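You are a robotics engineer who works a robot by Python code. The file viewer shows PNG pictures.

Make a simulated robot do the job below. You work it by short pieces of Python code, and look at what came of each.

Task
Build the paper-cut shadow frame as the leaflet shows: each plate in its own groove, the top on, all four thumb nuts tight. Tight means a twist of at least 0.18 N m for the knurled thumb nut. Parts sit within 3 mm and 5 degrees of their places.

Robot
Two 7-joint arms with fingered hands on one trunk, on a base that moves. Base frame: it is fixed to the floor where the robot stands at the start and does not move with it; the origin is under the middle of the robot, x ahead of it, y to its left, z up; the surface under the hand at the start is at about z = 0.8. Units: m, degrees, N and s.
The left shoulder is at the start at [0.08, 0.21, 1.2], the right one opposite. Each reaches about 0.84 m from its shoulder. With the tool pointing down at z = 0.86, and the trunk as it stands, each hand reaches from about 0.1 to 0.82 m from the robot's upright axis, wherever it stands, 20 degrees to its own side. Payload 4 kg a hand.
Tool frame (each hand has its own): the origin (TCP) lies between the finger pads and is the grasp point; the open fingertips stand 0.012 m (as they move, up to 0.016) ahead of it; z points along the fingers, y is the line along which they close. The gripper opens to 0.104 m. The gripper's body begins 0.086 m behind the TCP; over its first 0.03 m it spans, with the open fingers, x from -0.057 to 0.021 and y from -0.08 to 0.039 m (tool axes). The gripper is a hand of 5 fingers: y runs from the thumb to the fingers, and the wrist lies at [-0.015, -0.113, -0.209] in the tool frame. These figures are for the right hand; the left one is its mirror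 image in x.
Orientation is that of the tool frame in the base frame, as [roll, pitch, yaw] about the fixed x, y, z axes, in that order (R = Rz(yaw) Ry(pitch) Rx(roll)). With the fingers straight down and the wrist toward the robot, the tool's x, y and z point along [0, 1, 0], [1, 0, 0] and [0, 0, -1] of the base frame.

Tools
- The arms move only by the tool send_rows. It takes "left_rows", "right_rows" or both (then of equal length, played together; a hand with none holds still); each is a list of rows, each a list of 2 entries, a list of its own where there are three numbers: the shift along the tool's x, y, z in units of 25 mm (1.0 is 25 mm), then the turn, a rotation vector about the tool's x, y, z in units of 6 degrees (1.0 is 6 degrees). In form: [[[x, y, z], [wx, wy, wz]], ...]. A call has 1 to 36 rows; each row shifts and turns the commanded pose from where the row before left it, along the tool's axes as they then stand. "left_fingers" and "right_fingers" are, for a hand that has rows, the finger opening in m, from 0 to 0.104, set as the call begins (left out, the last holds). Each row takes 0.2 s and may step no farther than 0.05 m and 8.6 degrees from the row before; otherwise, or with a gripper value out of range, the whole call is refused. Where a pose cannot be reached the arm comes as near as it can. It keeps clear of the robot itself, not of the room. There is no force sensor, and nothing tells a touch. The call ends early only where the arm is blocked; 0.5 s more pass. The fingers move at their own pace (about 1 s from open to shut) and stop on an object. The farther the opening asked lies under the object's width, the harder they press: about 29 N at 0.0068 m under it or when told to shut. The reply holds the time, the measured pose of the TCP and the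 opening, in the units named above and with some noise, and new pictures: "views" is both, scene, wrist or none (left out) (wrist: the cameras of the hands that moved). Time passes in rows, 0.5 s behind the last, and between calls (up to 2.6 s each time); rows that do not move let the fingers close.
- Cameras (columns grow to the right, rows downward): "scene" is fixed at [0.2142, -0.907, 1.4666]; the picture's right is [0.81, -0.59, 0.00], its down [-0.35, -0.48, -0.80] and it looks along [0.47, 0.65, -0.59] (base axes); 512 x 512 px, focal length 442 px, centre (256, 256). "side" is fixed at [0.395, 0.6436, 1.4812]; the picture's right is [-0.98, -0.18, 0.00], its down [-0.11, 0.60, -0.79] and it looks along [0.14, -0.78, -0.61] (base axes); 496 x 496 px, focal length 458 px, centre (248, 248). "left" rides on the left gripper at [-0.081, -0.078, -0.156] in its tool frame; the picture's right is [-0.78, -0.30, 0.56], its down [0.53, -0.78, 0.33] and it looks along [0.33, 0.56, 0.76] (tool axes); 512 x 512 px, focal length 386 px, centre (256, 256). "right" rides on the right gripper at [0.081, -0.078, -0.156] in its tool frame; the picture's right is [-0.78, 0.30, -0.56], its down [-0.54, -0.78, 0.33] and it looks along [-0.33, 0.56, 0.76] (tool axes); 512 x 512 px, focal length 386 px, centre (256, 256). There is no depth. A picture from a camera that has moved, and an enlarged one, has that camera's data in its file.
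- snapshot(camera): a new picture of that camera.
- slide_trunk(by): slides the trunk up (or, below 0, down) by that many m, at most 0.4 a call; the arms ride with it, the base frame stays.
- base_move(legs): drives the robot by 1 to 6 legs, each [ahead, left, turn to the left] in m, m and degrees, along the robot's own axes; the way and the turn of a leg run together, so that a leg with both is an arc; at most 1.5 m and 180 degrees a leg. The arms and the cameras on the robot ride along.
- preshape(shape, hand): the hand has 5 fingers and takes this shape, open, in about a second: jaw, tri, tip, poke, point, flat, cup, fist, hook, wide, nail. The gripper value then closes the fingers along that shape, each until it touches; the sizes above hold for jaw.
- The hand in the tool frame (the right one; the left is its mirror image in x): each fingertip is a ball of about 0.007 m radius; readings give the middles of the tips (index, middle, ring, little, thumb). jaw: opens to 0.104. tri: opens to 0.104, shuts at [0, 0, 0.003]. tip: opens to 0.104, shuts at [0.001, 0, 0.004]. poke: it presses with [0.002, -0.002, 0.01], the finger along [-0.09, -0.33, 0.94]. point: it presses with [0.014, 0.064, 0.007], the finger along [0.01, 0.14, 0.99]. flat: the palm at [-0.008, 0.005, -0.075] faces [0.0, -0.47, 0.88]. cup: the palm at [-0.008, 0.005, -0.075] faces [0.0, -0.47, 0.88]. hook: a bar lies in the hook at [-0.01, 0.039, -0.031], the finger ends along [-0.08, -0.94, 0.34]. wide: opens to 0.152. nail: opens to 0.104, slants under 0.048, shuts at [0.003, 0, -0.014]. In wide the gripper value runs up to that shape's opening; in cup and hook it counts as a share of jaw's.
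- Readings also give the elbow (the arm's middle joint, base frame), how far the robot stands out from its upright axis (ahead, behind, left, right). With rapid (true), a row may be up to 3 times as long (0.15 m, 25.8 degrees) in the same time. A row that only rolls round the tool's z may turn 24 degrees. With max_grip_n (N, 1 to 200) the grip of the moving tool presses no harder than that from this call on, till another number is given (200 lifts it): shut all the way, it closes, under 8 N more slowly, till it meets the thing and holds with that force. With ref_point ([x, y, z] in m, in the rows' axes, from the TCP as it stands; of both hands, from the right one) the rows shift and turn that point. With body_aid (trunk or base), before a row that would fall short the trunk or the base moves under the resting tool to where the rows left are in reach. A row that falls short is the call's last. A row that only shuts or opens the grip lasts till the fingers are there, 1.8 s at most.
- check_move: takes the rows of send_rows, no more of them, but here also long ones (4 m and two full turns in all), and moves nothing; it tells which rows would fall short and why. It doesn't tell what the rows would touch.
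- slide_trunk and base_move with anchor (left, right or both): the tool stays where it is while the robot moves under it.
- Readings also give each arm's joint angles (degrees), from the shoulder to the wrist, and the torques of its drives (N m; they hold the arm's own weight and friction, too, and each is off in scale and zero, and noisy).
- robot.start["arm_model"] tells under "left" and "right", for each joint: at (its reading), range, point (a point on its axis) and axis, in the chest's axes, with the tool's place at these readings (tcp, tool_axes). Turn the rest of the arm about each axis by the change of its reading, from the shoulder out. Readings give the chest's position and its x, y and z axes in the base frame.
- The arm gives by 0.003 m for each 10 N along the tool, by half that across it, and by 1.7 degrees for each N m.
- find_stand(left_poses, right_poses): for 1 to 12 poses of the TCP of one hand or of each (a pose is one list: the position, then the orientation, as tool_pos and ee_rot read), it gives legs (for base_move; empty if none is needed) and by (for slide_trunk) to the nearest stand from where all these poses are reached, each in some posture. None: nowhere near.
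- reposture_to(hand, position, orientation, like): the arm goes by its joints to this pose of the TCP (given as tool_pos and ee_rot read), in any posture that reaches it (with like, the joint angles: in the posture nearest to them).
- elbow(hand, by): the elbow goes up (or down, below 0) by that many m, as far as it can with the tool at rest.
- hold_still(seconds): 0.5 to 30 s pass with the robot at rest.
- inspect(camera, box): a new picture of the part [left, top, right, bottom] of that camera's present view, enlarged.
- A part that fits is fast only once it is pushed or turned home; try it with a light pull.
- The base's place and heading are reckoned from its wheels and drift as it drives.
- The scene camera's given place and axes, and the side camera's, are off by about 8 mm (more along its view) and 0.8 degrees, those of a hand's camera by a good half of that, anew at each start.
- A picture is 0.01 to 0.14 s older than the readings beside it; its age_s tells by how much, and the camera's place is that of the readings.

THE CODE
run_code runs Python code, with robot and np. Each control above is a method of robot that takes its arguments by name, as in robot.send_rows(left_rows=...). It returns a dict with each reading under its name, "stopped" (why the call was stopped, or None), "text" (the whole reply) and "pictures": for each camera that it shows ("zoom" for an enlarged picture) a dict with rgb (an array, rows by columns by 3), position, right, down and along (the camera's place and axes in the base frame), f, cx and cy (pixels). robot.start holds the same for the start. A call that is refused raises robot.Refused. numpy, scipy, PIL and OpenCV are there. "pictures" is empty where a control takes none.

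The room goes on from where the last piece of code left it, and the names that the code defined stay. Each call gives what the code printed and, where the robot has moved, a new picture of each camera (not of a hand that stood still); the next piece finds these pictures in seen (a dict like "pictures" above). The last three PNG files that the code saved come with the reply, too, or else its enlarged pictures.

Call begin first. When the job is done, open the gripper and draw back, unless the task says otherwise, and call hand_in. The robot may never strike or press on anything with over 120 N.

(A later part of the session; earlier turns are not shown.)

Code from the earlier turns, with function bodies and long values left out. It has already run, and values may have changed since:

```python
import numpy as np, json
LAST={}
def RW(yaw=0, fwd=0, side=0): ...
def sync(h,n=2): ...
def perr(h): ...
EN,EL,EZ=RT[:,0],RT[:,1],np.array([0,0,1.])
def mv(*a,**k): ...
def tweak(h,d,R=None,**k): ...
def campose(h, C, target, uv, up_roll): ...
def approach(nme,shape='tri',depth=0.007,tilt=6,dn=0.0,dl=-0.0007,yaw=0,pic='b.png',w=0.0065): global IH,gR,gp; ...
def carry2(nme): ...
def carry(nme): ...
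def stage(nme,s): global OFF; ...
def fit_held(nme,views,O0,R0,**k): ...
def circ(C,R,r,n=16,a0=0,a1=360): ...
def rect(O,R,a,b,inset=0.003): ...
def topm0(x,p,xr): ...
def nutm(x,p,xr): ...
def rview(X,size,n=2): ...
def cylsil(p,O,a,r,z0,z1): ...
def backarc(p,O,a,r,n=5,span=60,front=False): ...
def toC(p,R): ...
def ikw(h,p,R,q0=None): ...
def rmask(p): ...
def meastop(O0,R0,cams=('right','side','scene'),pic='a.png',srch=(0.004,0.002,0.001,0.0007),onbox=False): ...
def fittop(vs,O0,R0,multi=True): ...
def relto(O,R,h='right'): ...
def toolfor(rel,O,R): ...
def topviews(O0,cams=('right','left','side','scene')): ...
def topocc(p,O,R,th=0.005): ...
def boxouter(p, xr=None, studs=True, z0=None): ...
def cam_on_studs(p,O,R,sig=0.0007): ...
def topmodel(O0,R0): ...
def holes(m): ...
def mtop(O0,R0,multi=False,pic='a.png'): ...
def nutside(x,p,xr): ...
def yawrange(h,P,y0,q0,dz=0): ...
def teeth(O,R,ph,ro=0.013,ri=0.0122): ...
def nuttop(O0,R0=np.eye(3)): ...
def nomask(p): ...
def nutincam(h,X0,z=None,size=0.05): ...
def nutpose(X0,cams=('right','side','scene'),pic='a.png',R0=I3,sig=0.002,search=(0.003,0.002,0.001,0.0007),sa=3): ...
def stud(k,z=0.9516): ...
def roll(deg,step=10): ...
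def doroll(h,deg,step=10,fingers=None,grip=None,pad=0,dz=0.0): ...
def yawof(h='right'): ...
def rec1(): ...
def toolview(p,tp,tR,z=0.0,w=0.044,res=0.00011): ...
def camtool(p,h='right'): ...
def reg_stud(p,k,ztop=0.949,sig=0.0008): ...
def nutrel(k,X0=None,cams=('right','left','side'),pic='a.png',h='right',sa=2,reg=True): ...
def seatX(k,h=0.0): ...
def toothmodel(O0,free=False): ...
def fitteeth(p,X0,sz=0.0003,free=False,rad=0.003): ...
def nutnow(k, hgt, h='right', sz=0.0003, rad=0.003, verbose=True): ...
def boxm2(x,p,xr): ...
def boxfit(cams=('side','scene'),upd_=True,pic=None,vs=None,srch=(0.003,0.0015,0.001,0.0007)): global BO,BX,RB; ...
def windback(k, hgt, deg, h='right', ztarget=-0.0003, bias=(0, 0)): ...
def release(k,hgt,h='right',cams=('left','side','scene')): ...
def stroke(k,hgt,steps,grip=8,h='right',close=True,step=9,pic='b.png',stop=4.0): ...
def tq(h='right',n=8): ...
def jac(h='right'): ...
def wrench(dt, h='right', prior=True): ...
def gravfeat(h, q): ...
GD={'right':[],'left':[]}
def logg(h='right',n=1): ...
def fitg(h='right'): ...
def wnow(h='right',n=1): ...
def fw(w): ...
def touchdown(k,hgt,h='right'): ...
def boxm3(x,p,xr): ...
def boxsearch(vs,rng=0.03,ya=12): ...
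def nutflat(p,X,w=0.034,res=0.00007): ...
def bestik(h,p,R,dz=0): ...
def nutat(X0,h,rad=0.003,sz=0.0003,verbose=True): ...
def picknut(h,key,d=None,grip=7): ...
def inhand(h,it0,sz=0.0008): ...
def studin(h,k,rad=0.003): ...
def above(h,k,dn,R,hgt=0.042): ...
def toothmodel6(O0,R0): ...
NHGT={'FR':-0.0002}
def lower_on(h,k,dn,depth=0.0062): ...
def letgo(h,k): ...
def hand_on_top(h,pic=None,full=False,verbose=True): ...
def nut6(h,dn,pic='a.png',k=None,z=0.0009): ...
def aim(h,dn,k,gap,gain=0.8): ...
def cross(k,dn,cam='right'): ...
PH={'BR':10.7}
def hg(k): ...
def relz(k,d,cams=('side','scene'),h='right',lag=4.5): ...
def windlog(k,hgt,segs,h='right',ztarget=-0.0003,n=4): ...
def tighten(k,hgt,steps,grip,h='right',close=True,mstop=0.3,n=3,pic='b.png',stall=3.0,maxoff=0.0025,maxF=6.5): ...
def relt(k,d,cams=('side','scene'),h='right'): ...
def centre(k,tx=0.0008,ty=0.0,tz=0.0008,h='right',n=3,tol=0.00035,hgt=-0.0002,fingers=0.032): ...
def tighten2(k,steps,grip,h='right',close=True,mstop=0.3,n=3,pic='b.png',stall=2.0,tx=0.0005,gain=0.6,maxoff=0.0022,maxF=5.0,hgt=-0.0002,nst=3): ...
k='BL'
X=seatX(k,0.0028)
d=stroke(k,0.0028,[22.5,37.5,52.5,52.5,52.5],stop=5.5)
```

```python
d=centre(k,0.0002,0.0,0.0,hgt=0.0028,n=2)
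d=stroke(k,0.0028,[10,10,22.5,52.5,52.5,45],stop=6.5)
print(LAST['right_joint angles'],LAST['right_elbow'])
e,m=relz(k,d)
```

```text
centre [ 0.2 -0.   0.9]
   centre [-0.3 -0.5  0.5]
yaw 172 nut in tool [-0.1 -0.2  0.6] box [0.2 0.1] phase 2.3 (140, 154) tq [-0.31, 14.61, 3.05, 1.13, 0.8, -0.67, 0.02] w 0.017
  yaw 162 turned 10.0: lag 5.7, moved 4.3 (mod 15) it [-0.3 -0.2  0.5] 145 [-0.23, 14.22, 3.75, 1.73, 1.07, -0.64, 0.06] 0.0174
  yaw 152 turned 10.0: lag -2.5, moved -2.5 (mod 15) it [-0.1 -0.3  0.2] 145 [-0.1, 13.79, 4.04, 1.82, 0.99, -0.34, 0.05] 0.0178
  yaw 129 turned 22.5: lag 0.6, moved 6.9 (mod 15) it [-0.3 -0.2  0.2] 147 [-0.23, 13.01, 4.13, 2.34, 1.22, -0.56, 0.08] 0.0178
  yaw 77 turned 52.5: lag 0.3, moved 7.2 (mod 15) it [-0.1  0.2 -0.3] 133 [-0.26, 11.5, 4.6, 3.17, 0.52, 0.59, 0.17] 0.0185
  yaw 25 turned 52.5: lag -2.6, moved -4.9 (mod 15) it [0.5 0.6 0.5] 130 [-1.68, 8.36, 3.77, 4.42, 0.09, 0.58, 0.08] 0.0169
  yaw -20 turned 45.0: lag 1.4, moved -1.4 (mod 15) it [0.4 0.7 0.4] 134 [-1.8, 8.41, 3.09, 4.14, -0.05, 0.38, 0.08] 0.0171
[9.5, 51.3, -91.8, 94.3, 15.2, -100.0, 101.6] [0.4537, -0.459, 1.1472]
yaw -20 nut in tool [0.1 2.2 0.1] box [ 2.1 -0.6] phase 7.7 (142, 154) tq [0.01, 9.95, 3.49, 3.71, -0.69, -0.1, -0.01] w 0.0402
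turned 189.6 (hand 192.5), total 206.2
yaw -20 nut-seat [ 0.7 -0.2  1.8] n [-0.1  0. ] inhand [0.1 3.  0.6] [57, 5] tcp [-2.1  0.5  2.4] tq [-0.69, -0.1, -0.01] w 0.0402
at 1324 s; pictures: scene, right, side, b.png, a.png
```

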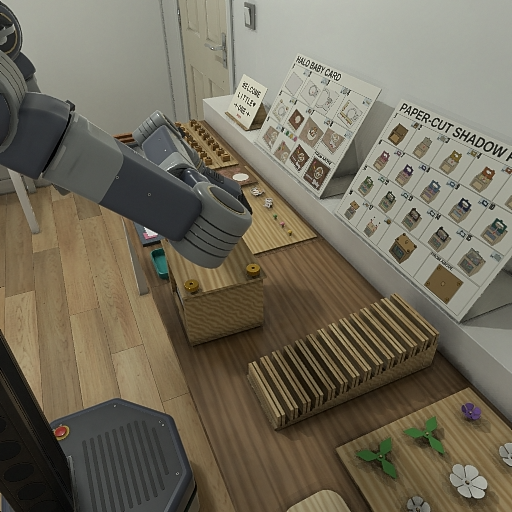

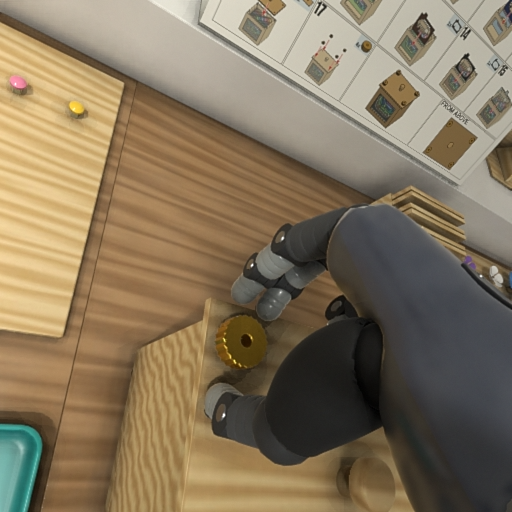

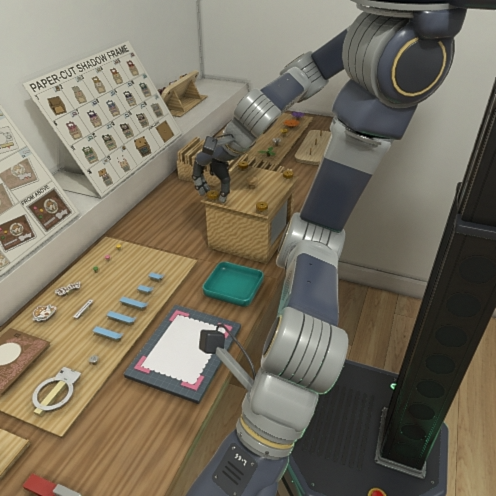

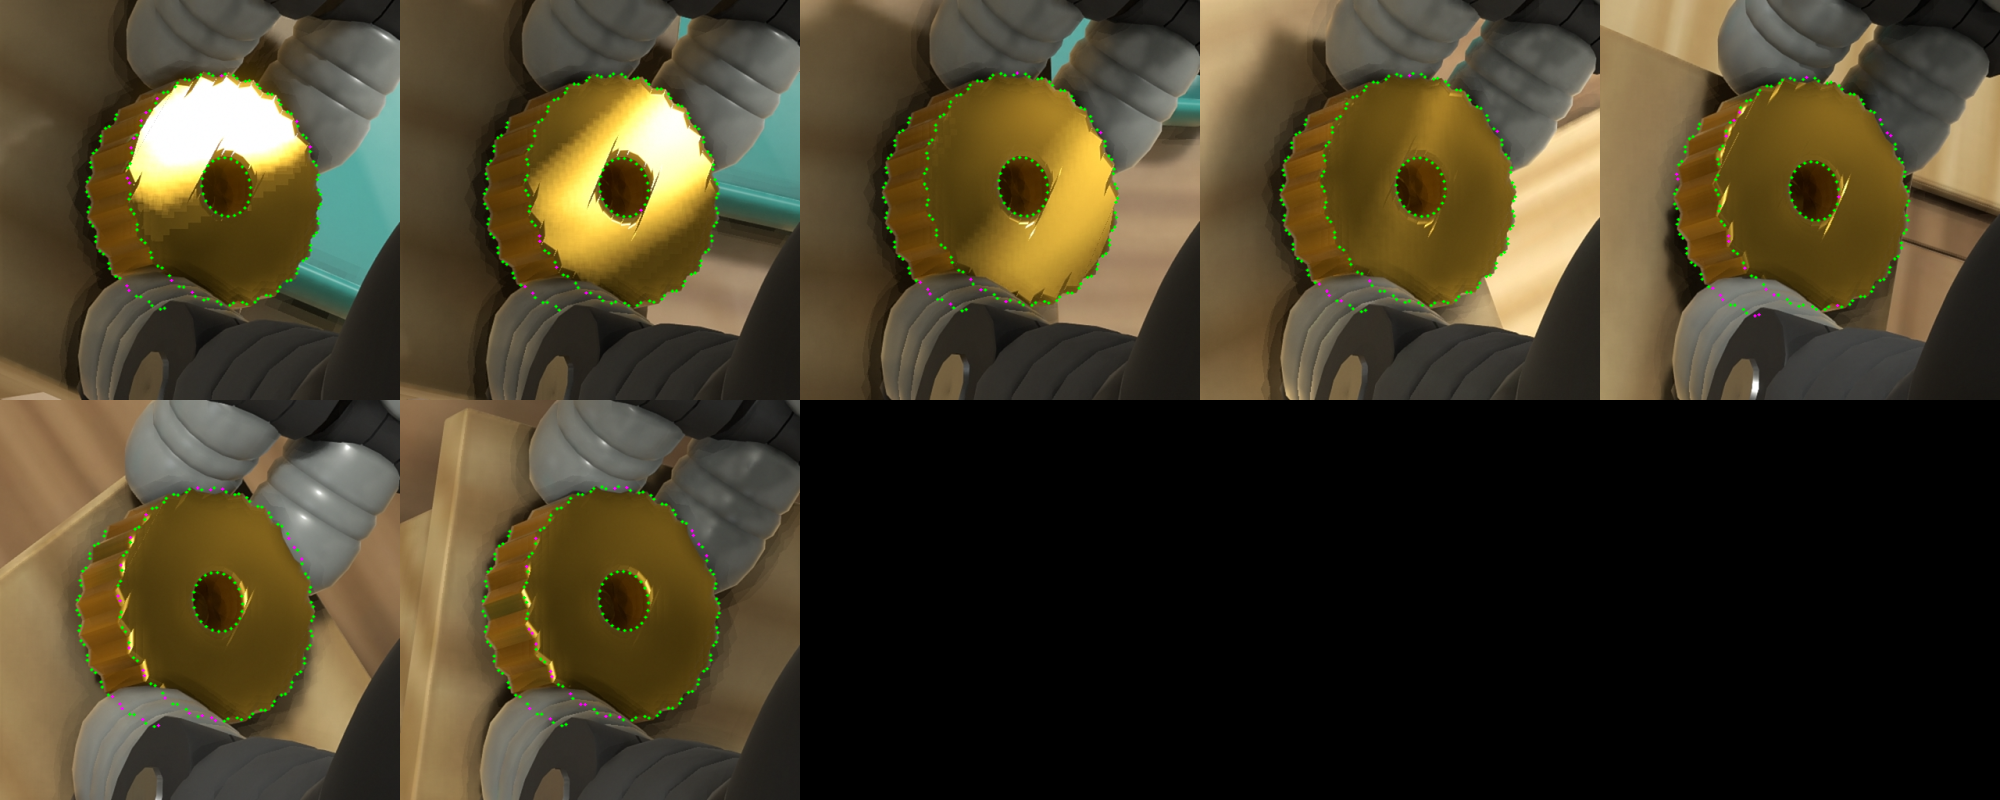

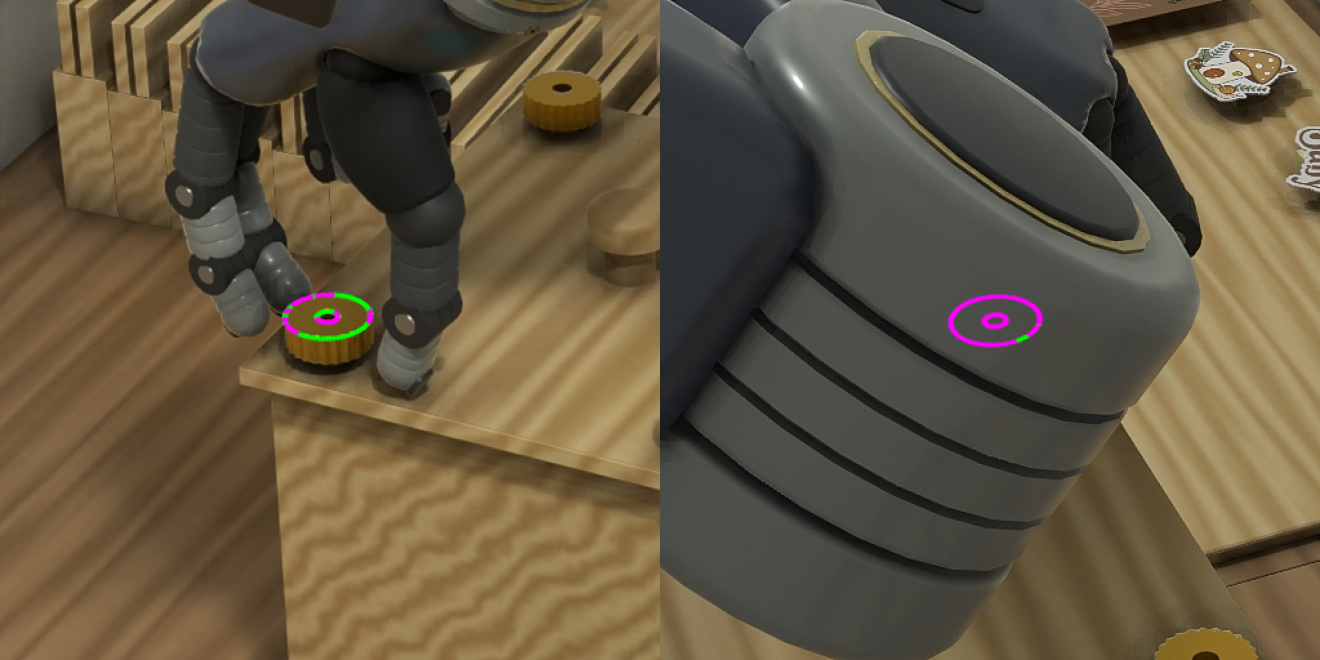

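```python
for j in range(2):
    d=windlog(k,hg(k),[110,52.5,52.5] if j==0 else [140,75],ztarget=-0.0002,n=3)
    d=stroke(k,hg(k),[20,37.5,52.5,52.5,52.5],stop=6.8,pic='b.png')
    print(LAST['right_joint angles'],LAST['right_elbow'])
    e,m=relz(k,d,cams=('side',))
    if d['stalled']: break
```

```text
yaw -166 nut in tool [ 0.3 -0.2  1.5] box [ 0.3 -0.2] phase 7.8 (154, 154) tq [-0.16, 15.27, 2.84, 0.41, 0.6, -0.63, 0.01] w 0.0403
yaw -166 nut in tool [ 0.3 -0.1  0.5] box [ 0.2 -0.3] phase 7.8 (153, 154) tq [-0.08, 15.09, 2.71, 0.66, 0.5, -0.54, -0.02] w 0.0352
yaw -166 nut in tool [ 0.1 -0.5  0.2] box [0.5 0.1] phase 7.7 (147, 154) tq [0.07, 15.73, 2.86, -0.02, 0.47, -0.34, -0.06] w 0.0191
  yaw 175 turned 20.0: lag 4.1, moved 0.9 (mod 15) it [-0.2 -0.4  0.2] 139 [-0.06, 15.18, 3.74, 0.12, 0.63, -0.03, -0.1] 0.0176
  yaw 137 turned 37.5: lag 1.7, moved 5.8 (mod 15) it [-0.5 -0.7  0.5] 141 [0.73, 13.65, 4.4, 1.97, 0.9, -0.25, -0.05] 0.0176
  yaw 84 turned 52.5: lag -0.1, moved -7.4 (mod 15) it [-0.8 -0.4 -0. ] 132 [0.34, 11.94, 4.65, 2.23, 0.42, 0.23, -0.01] 0.017
  yaw 32 turned 52.5: lag -0.3, moved -7.2 (mod 15) it [-0.4 -0.3  0.3] 125 [-0.21, 9.57, 4.02, 3.55, -0.46, -0.11, -0.01] 0.0169
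  yaw -21 turned 52.5: lag 2.1, moved 5.4 (mod 15) it [-0.9  0.1  1.2] 128 [-0.7, 8.4, 2.94, 4.33, -0.11, -0.6, -0.06] 0.0159
[9.1, 50.6, -91.1, 93.9, 14.0, -100.6, 101.4] [0.4494, -0.4542, 1.1456]
yaw -21 nut in tool [0.5 1.6 0.7] box [ 1.7 -0. ] phase 9.9 (138, 154) tq [-0.15, 10.03, 3.38, 3.7, -0.72, -0.13, 0.0] w 0.0404
turned 207.8 (hand 215.0), total 414.0
yaw -21 nut-seat [0.4 0.4 1.6] n [-0.1 -0. ] inhand [0.  1.3 1.3] [61] tcp [-0.9  0.7  2.9] tq [-0.72, -0.13, 0.0] w 0.0404
yaw -165 nut in tool [-0.1 -0.4  2.5] box [0.4 0.3] phase 9.9 (152, 154) tq [-0.43, 15.44, 2.71, 0.21, 0.6, -0.6, -0.01] w 0.0404
yaw -165 nut in tool [0.8 0.4 0. ] box [-0.2 -0.9] phase 10.0 (151, 154) tq [-0.08, 15.37, 2.71, 0.66, 0.54, -0.6, -0.02] w 0.0325
yaw -165 nut in tool [0.7 0.3 0.3] box [-0.1 -0.7] phase 10.0 (149, 154) tq [-0.04, 15.31, 2.27, 0.5, 0.51, -0.57, -0.02] w 0.0177
  yaw 175 turned 20.0: lag 2.8, moved 2.2 (mod 15) it [0.7 0.1 0.1] 140 [-0.91, 15.01, 3.22, 1.31, 1.12, -0.59, -0.05] 0.0187
  yaw 137 turned 37.5: lag 1.1, moved 6.4 (mod 15) it [ 0.5 -0.1 -0.1] 137 [-0.31, 13.05, 4.66, 2.03, 1.38, -0.31, -0.01] 0.0188
  yaw 85 turned 52.5: lag -0.0, moved -7.5 (mod 15) it [0.2 0.3 0.6] 137 [-0.76, 10.62, 5.11, 2.68, 0.72, 0.84, 0.04] 0.0185
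  yaw 32 turned 52.5: lag -2.8, moved -4.7 (mod 15) it [0.8 0.1 0.5] 134 [-1.54, 9.1, 5.68, 4.25, -0.6, 1.2, 0.15] 0.0184
  yaw -20 turned 52.5: lag 3.8, moved 3.7 (mod 15) it [0.  0.6 0.9] 129 [-1.43, 10.17, 4.26, 3.92, -1.06, 0.62, 0.15] 0.0183
[9.6, 51.4, -92.2, 94.2, 15.0, -99.6, 102.1] [0.452, -0.4576, 1.1484]
yaw -20 nut in tool [0.1 1.4 1.2] box [ 1.4 -0.3] phase 9.7 (139, 154) tq [0.02, 9.97, 3.53, 3.83, -0.71, -0.08, 0.03] w 0.0397
turned 210.2 (hand 215.0), total 624.2
yaw -20 nut-seat [0.5 0.4 1.1] n [-0.1 -0. ] inhand [-1.1 -0.2  1.2] [62] tcp [0.9 1.4 2.3] tq [-0.71, -0.08, 0.03] w 0.0397
at 1361 s; pictures: scene, side, b.png, a.png
```

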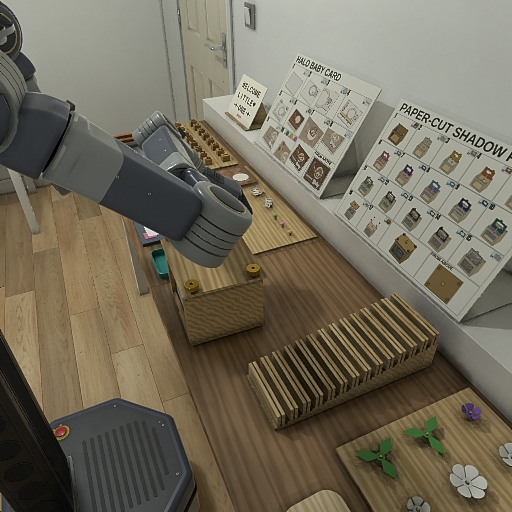

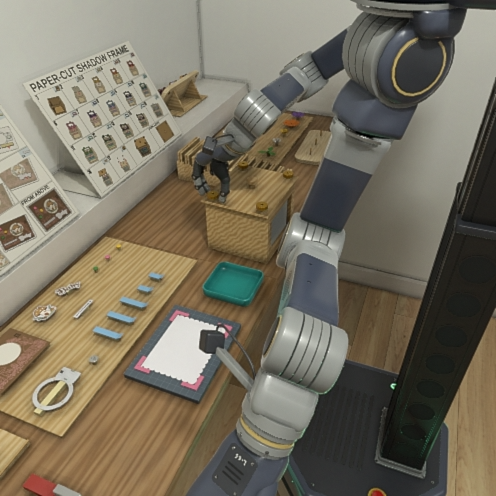

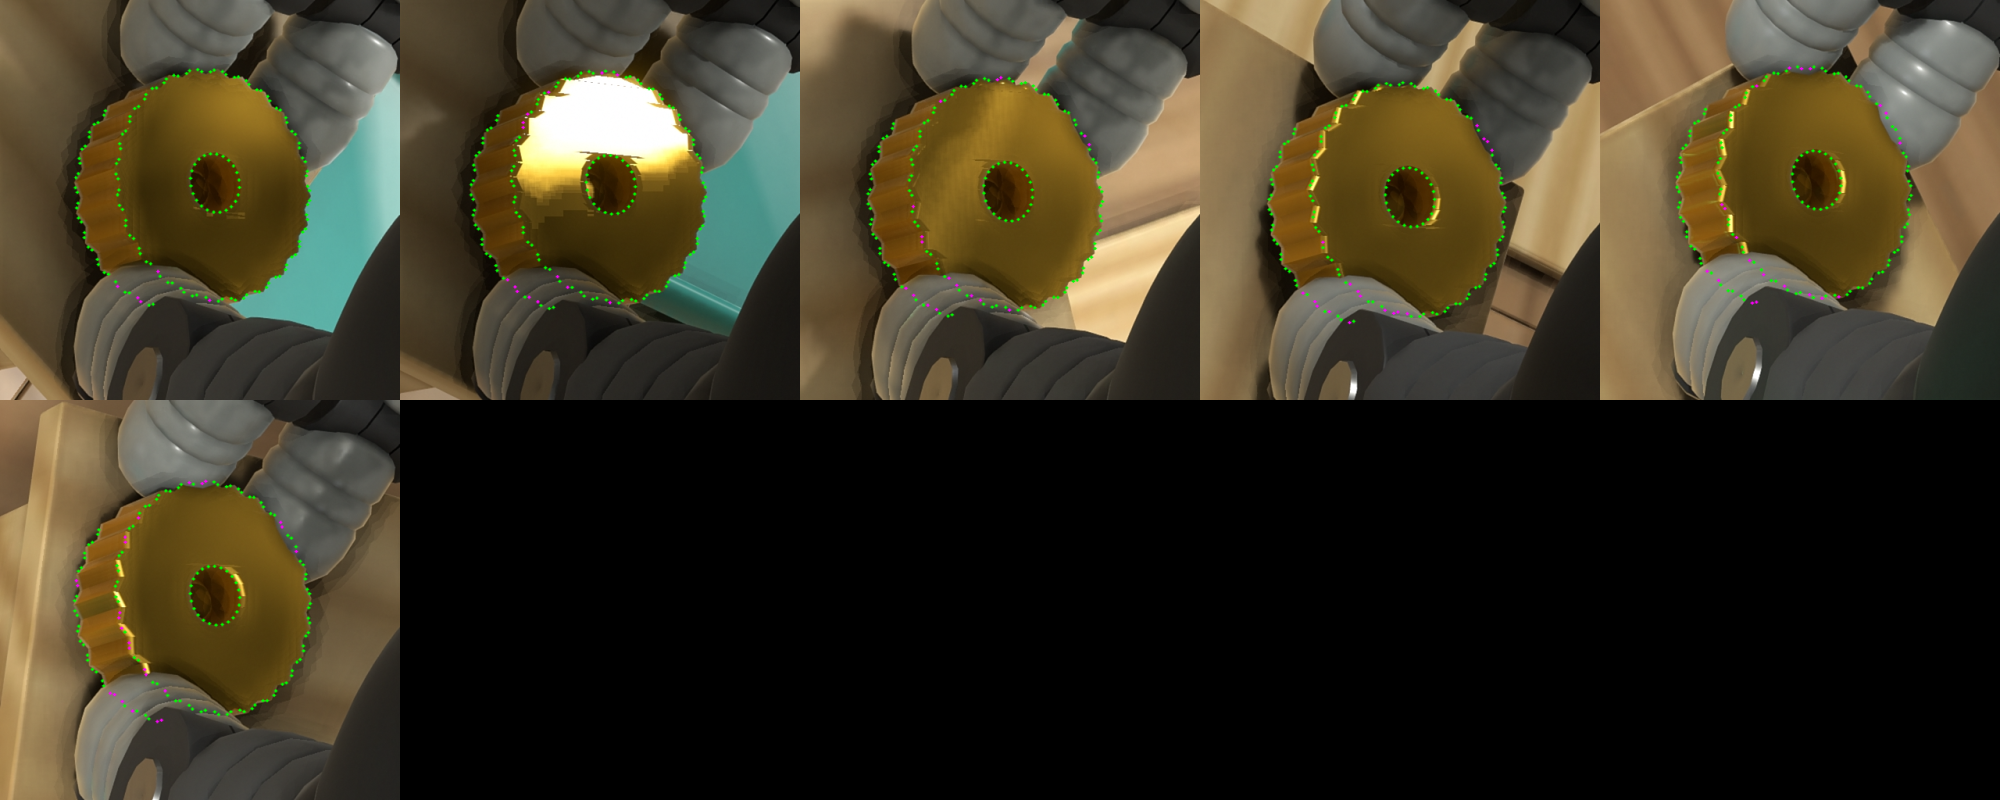

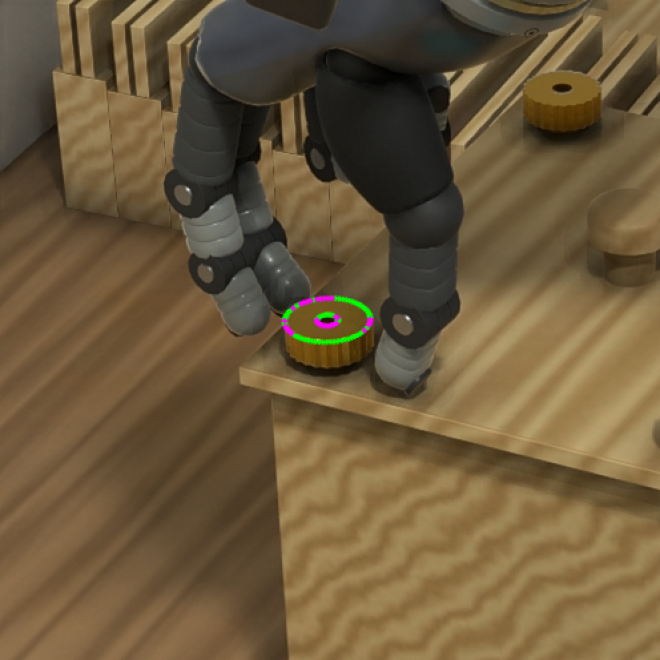

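```python
d=windlog(k,hg(k),[125,45,45],ztarget=0.0002,n=3)
d=stroke(k,hg(k),[20,37.5,52.5,52.5,52.5],stop=6.8,pic=None)
e,m=relz(k,d,cams=('side',))
if not d['stalled']:
    d=windlog(k,hg(k),[95,60,60],ztarget=0.0006,n=3)
    d=stroke(k,hg(k),[20,37.5,52.5,37.5,22.5,22.5,22.5],stop=6.8,pic='b.png')
    e,m=relz(k,d,cams=('side',))
fitg('right')
```

```text
yaw -166 nut in tool [0.9 0.1 2.5] box [ 0.2 -0.9] phase 9.6 (153, 154) tq [0.04, 15.26, 2.67, 0.41, 0.56, -0.63, 0.04] w 0.0397
yaw -166 nut in tool [0.1 0.3 0.8] box [-0.2 -0.2] phase 9.6 (152, 154) tq [-0.14, 15.51, 2.48, 0.81, 0.55, -0.68, 0.05] w 0.035
yaw -166 nut in tool [0.4 0.2 0.9] box [-0.1 -0.4] phase 9.5 (142, 154) tq [0.23, 15.52, 2.5, 0.57, 0.43, -0.68, 0.01] w 0.0169
  yaw 174 turned 20.0: lag 2.8, moved 2.2 (mod 15) it [-0.3  0.4  1.5] 135 [0.63, 14.03, 2.93, 1.57, 0.71, -0.95, 0.12] 0.0173
  yaw 137 turned 37.5: lag -1.0, moved -6.5 (mod 15) it [0.  0.3 1.5] 143 [0.05, 12.94, 3.83, 2.4, 1.11, -0.63, 0.16] 0.0173
  yaw 84 turned 52.5: lag -0.4, moved -7.1 (mod 15) it [-0.2  1.1  2.3] 129 [0.21, 11.82, 4.45, 3.17, 0.67, 0.35, 0.12] 0.0173
  yaw 32 turned 52.5: lag -0.6, moved -6.9 (mod 15) it [1.1 0.8 1.1] 130 [-0.81, 9.49, 4.77, 4.15, -0.27, 0.69, 0.06] 0.0173
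  yaw -20 turned 52.5: lag 0.1, moved 7.4 (mod 15) it [1.5 0.6 0.5] 135 [-1.47, 9.75, 3.62, 3.89, -0.62, 0.15, 0.06] 0.0175
yaw -20 nut in tool [0.2 0.7 1.3] box [0.7 0. ] phase 5.3 (143, 154) tq [-0.15, 9.95, 3.05, 3.78, -0.68, -0.14, -0.05] w 0.0386
turned 214.3 (hand 215.0), total 838.5
yaw -20 nut-seat [0.5 0.5 0.4] n [-0.1 -0. ] inhand [0.8 0.8 2.7] [64] tcp [-0.5  0.   3.1] tq [-0.68, -0.14, -0.05] w 0.0386
yaw -166 nut in tool [0.  0.5 3. ] box [-0.5 -0.2] phase 5.4 (153, 154) tq [-0.11, 15.23, 2.72, 0.62, 0.59, -0.62, 0.0] w 0.0388
yaw -166 nut in tool [ 0.1 -0.1  1.2] box [ 0.2 -0.1] phase 5.5 (151, 154) tq [-0.42, 15.18, 2.8, -0.03, 0.49, -0.58, 0.0] w 0.0326
yaw -166 nut in tool [ 0.2 -0.5  1.3] box [ 0.5 -0.1] phase 5.5 (147, 154) tq [-0.08, 16.38, 2.78, 0.42, 0.45, -0.29, -0.06] w 0.0192
  yaw 174 turned 20.0: lag 4.0, moved 1.0 (mod 15) it [ 0.2 -0.5  0.9] 139 [0.55, 16.36, 3.76, 0.3, 0.47, -0.07, -0.01] 0.0184
  yaw 137 turned 37.5: lag 1.6, moved 5.9 (mod 15) it [-0.1 -1.   0.3] 148 [1.08, 13.9, 3.73, 0.94, 0.39, -0.25, 0.07] 0.0183
  yaw 84 turned 52.5: lag 0.0, moved 7.5 (mod 15) it [-0.5 -1.   0.6] 140 [0.14, 12.33, 4.01, 2.05, 0.27, 0.36, 0.06] 0.0183
  yaw 47 turned 37.5: lag 3.3, moved 4.2 (mod 15) it [-1.2 -0.7  0.7] 133 [0.1, 9.8, 4.06, 3.39, 0.03, 0.25, 0.04] 0.0184
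  yaw 25 turned 22.5: lag -1.3, moved -6.2 (mod 15) it [-0.4 -0.5  0.9] 129 [0.27, 9.57, 3.56, 3.54, -0.2, -0.43, -0.04] 0.0184
  yaw 2 turned 22.5: lag -0.5, moved -7.0 (mod 15) it [-0.2 -0.5  0.6] 132 [-0.49, 8.53, 2.52, 4.34, -0.08, -0.66, -0.09] 0.0182
  yaw -20 turned 22.5: lag 1.4, moved 6.1 (mod 15) it [-0.3 -1.   0.7] 136 [-0.29, 9.12, 3.1, 3.93, -0.02, -0.76, -0.11] 0.0197
yaw -21 nut in tool [0.4 0.6 1.8] box [0.7 0.2] phase 9.0 (145, 154) tq [-0.4, 10.95, 3.67, 3.48, -0.63, -0.12, -0.04] w 0.0402
turned 206.3 (hand 215.0), total 1044.9
yaw -21 nut-seat [-0.1  0.4 -0.3] n [-0.1  0. ] inhand [-0.   0.4  2.9] [60] tcp [-0.4  0.6  2.6] tq [-0.63, -0.12, -0.04] w 0.0402
grav resid [0.142 0.16  0.117 0.113 0.018 0.027 0.02 ]
at 1403 s; pictures: scene, side, b.png, a.png
```

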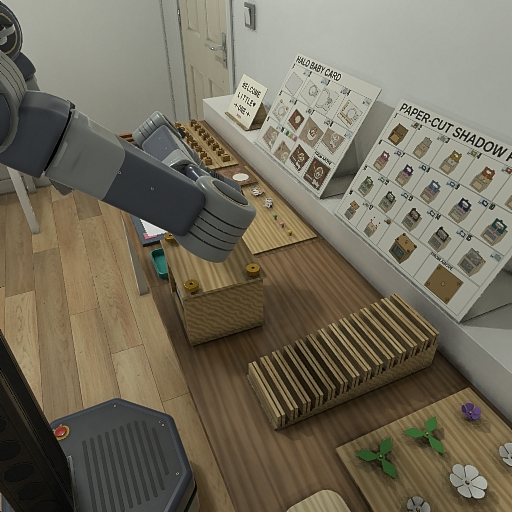

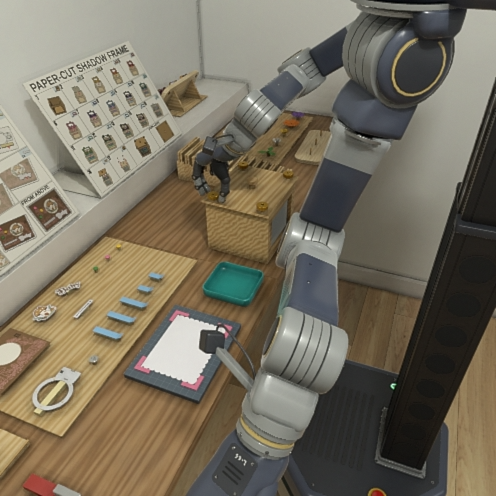

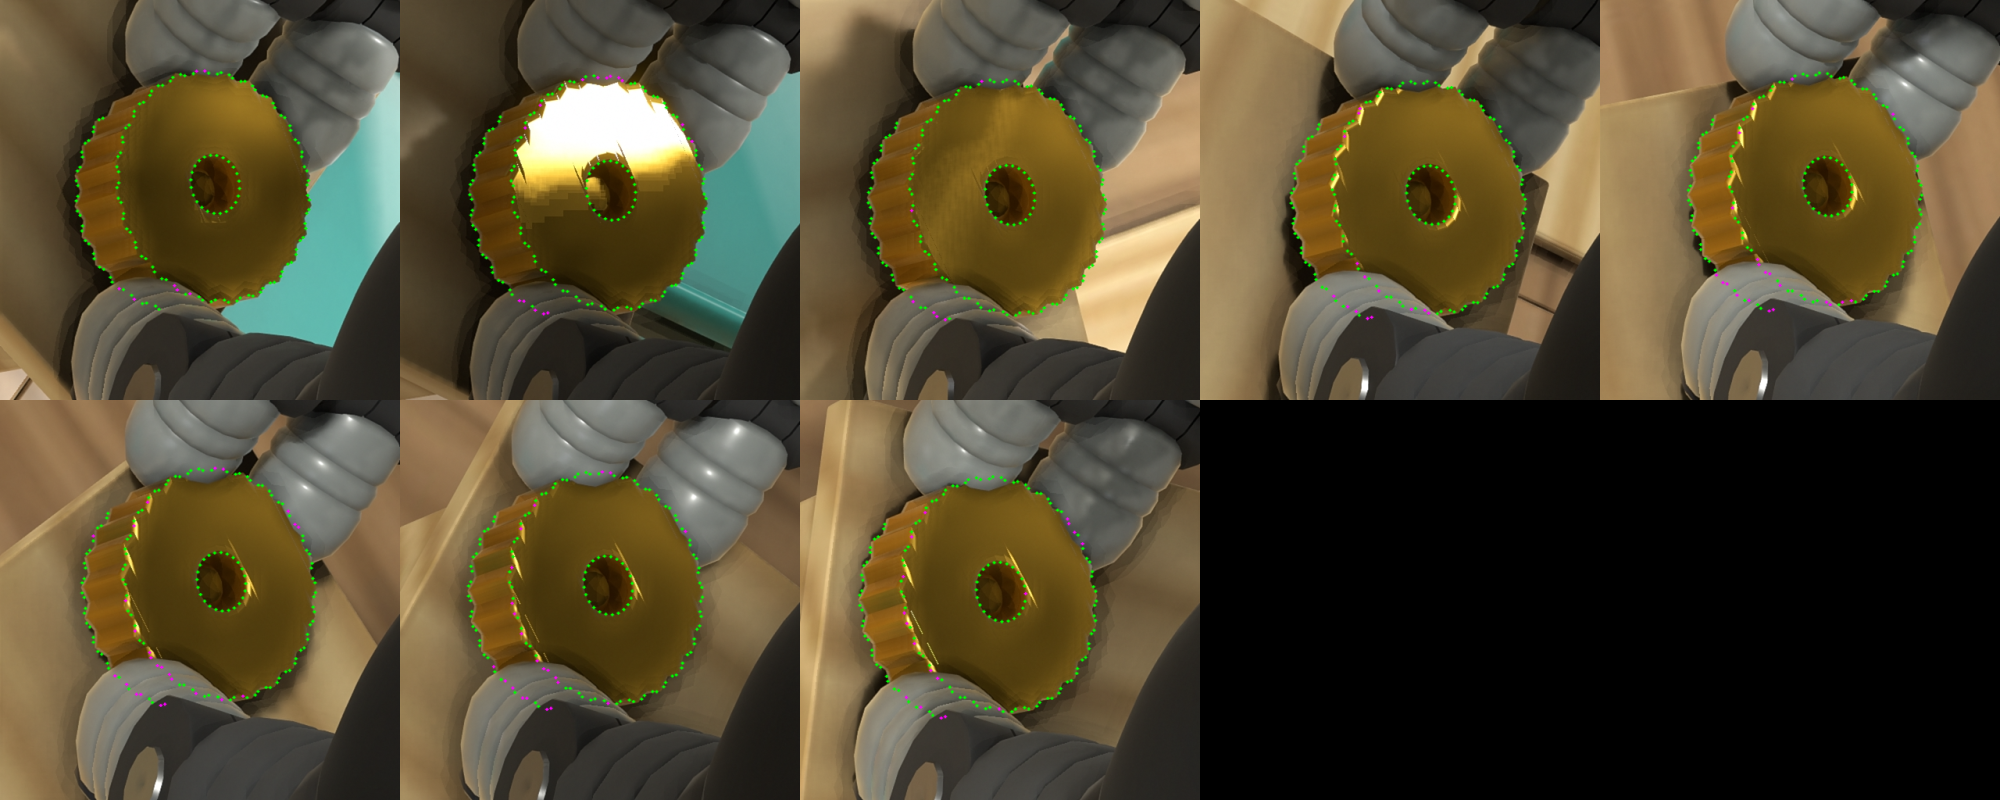

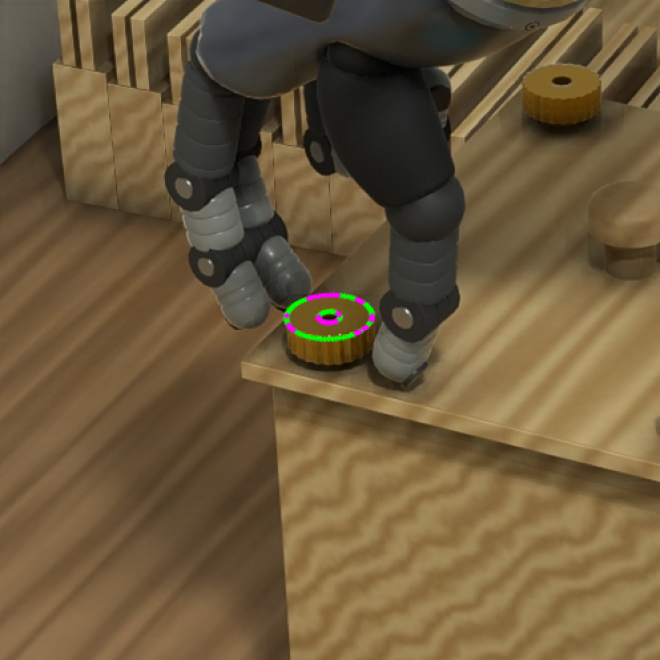

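```python
d=windlog(k,-0.0002,[115,30,30,35],ztarget=0.0009,n=3);fitg('right')
d=centre(k,0.0005,-0.0004,0.0009,n=3)
d=tighten2(k,[10]*11,11,nst=3,tx=0.0002,gain=0.6,mstop=0.2,n=2,stall=3)
```

```text
yaw -171 nut in tool [-0.9  0.4  3. ] box [-0.6  0.8] phase 9.1 (152, 154) tq [0.04, 15.11, 2.82, 0.63, 0.65, -0.61, -0.01] w 0.0402
yaw -171 nut in tool [-0.2  0.4  1.2] box [-0.4  0.1] phase 9.1 (153, 154) tq [-0.11, 15.42, 2.53, 1.14, 0.55, -0.61, 0.03] w 0.0344
grav resid [0.146 0.173 0.114 0.109 0.019 0.028 0.02 ]
   centre [-0.2  0.4  1.2]
   centre [ 1.4 -0.9  1. ]
   centre [ 0.4 -0.5  0.7]
  start yaw -171 ph 8.9 [-0.   0.   0.4] F [-0.3  1.3  0.2] M [-0.01 -0.01  0.01] [[9.1, 13.8, 4.1], [-9.6, 13.9, 3.1], [-0.2, -18.0, 2.7]]
  y179 h10 nut 8.3 (+8.3) [-0.1  0.1  1.3] F [-1.   1.1 -0. ] Mz -0.02 (-0.01) dX [-0.1  0. ] [[9.1, 13.8, 4.1], [-9.6, 13.9, 3.1], [-0.2, -18.0, 2.7]]
  y170 h20 nut 18.7 (+10.4) [-0.2 -0.5  0.6] F [ 0.3  1.7 -1. ] Mz 0.01 (0.01) dX [0.1 0.2] [[8.1, 15.3, 4.3], [-9.6, 13.9, 3.1], [-0.2, -18.0, 2.7]]
  y160 h30 nut 28.5 (+9.8) [ 0.1 -0.4  0.6] F [-0.7  1.5 -0.9] Mz -0.00 (0.00) dX [0.5 0.5] [[8.1, 15.3, 4.3], [-9.6, 13.9, 3.1], [-0.2, -18.0, 2.7]]
  y150 h40 nut 37.0 (+8.5) [-0.4 -0.1  1. ] F [-0.6  1.2  1.7] Mz 0.00 (-0.03) dX [-0.1  0.6] [[8.1, 15.3, 4.3], [-9.6, 13.9, 3.1], [-0.2, -18.0, 2.7]]
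  y140 h50 nut 45.3 (+8.3) [-0.2 -0.3  0.9] F [-0.7  1.4 -0.6] Mz 0.04 (0.08) dX [0.7 0.8] [[8.1, 15.3, 4.3], [-9.6, 13.9, 3.1], [-0.3, -17.9, 3.2]]
  y130 h60 nut 53.1 (+7.8) [-0.5  0.2  1.5] F [ 0.2  1.8 -1.2] Mz 0.06 (0.13) dX [0.2 1.1] [[8.1, 15.3, 4.3], [-9.6, 13.9, 3.1], [-0.3, -17.9, 3.2]]
  y120 h70 nut 61.5 (+8.4) [-0.2  0.1  1. ] F [0.4 2.2 0.4] Mz 0.06 (0.02) dX [0.4 0.9] [[8.1, 15.3, 4.3], [-9.6, 13.9, 3.1], [-0.3, -17.9, 3.2]]
  y110 h80 nut 69.4 (+7.8) [ 0.3 -0.1  0.2] F [ 1.1  1.5 -0.7] Mz 0.07 (0.15) dX [0.3 0.4] [[7.9, 15.3, 3.1], [-9.6, 13.9, 3.1], [-0.3, -17.9, 3.2]]
  y100 h90 nut 77.2 (+7.8) [0.  0.6 1.4] F [ 1.8  1.4 -0.7] Mz 0.10 (0.19) dX [0.9 1.6] [[8.5, 15.1, 4.0], [-9.6, 13.9, 3.1], [-0.3, -17.9, 3.2]]
  y90 h100 nut 85.7 (+8.5) [0.2 0.6 1.4] F [ 3.   1.  -1.1] Mz 0.16 (0.21) dX [0.8 1.3] [[8.5, 15.1, 4.0], [-9.6, 13.9, 3.1], [-0.3, -17.9, 3.2]]
  y80 h110 nut 92.9 (+7.2) [0.2 0.5 1.4] F [ 3.3  1.8 -0.9] Mz 0.19 (0.19) dX [1.1 1.7] [[8.5, 15.1, 4.0], [-9.6, 13.9, 3.1], [-0.3, -17.9, 3.2]]
end
at 1431 s; pictures: scene, right, side, b.png
```

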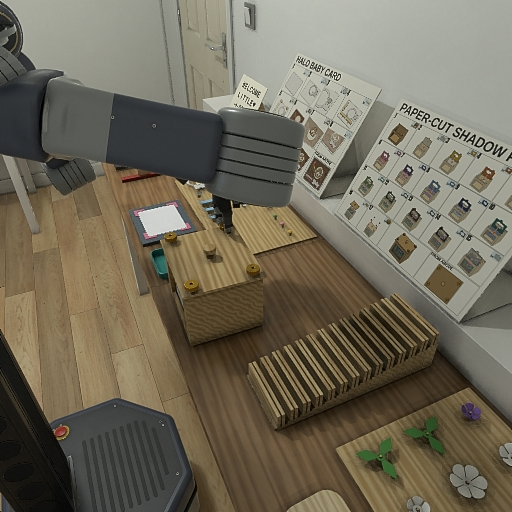

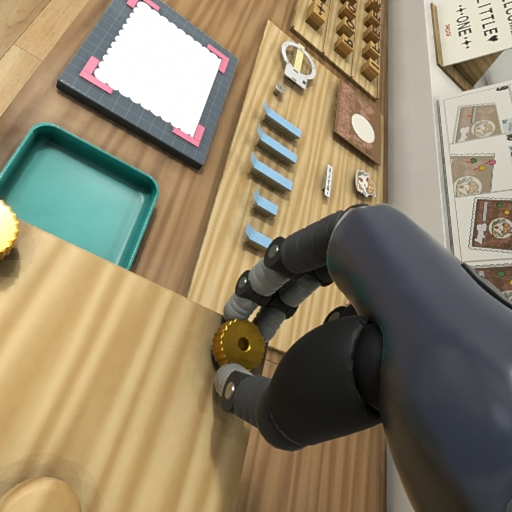

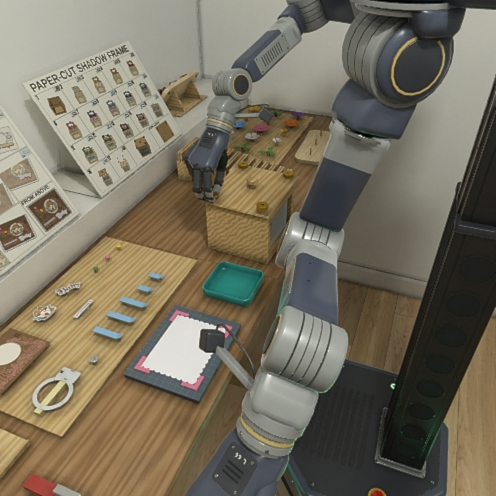

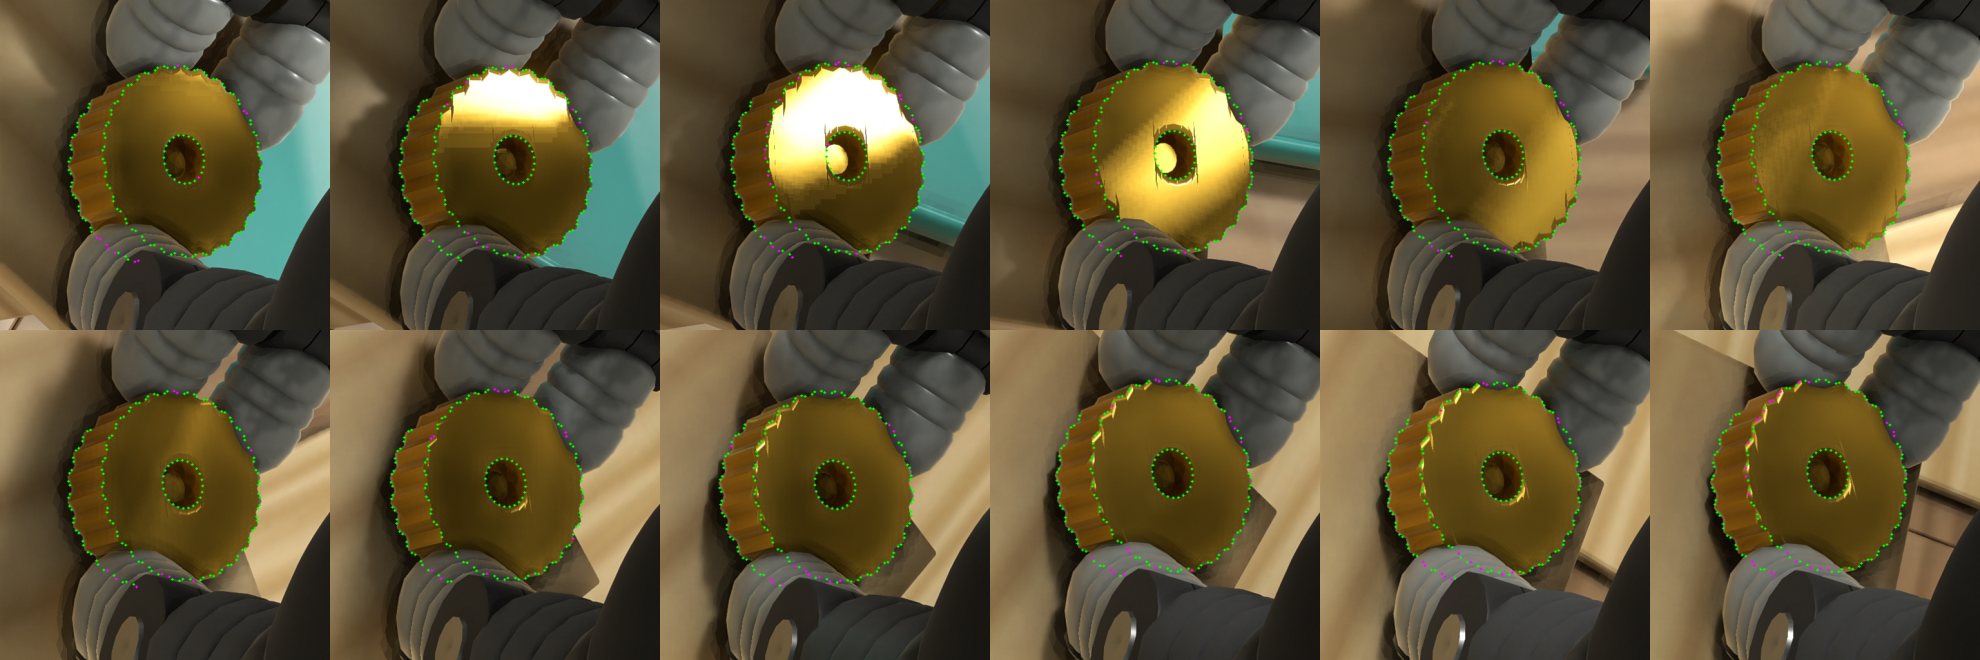

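```python
A1=tq('right',5).mean(0)
e,m=relt(k,d)
A0=tq('right',5).mean(0);print(fw(wrench(A1-A0)))
doroll('right',-45,12,fingers=0.04,dz=-0.0012);logg('right',3)
doroll('right',-50,12);logg('right',3);fitg('right')
d=centre(k,0.0009,-0.0009,0.0009,n=4)
print(fw(wnow('right',3)))
d=tighten2(k,[5,5,6,6,7,7,7,7,7,7],16,nst=5,tx=0.0005,gain=0.8,mstop=0.28,n=3,maxF=5.2,stall=1.5)
```

```text
yaw 80 nut in tool [-0.9 -0.6  2.1] box [ 0.8 -0.7] phase 6.3 (139, 154) tq [0.12, 11.3, 4.82, 1.61, 0.31, 0.77, 0.02] w 0.0403
turned 92.7 (hand 110.0), total 1137.6 free F [-0.1  0.1  0.4] M [-0.01  0.02 -0.  ]
yaw 80 nut-seat [-1.6  1.3  0.4] n [-0.  0.] inhand [-0.  -0.7  2.6] [57, 28] tcp [-1.5  2.   3. ] tq [0.31, 0.85, -0.01] w 0.0403
F [ 3.1  2.1 -1.3] M [0.01 0.   0.17]
grav resid [0.142 0.178 0.115 0.108 0.019 0.028 0.02 ]
   centre [0.5 1.2 3.5]
   centre [ 1.8 -0.7 -0.4]
   centre [ 0.8 -1.1  0.9]
F [ 0.1 -0.1  0.1] M [-0.04 -0.04 -0.04]
  start yaw 175 ph 6.5 [ 1.5 -1.7  0.8] F [ 1.6 -2.2 -0. ] M [-0.03 -0.03 -0.07] [[9.6, 11.4, 3.9], [-9.1, 11.0, 4.0], [-0.8, -19.0, 2.5]]
  y170 h5 nut 0.6 (+0.6) [ 0.6 -1.6  0.8] F [ 2.  -0.9 -1. ] Mz 0.07 (0.17) dX [1.1 0.5] [[8.3, 13.1, 4.8], [-8.6, 12.4, 4.1], [-0.5, -18.7, 2.1]]
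  y165 h10 nut 2.8 (+2.2) [ 0.6 -1.7  0.4] F [ 2.1 -1.4 -1.1] Mz 0.17 (0.17) dX [ 1.3 -0.1] [[8.8, 11.7, 3.7], [-8.6, 12.4, 4.1], [-2.3, -19.4, 2.4]]
  y159 h16 nut 12.0 (+9.2) [ 1.6 -2.   1.1] F [ 0.8  1.  -1.2] Mz 0.19 (0.26) dX [ 1.2 -2.1] [[8.8, 11.7, 3.7], [-8.7, 10.7, 3.3], [0.4, -19.5, 2.3]]
  y153 h22 nut 12.9 (+0.9) [ 2.8 -1.6  2.3] F [ 2.3  1.5 -0.4] Mz 0.14 (0.18) dX [ 0.4 -3.7] [[9.9, 11.9, 5.2], [-9.0, 9.7, 3.8], [0.4, -19.5, 2.3]]
off
at 1457 s; pictures: scene, right, side, a.png, b.png
```

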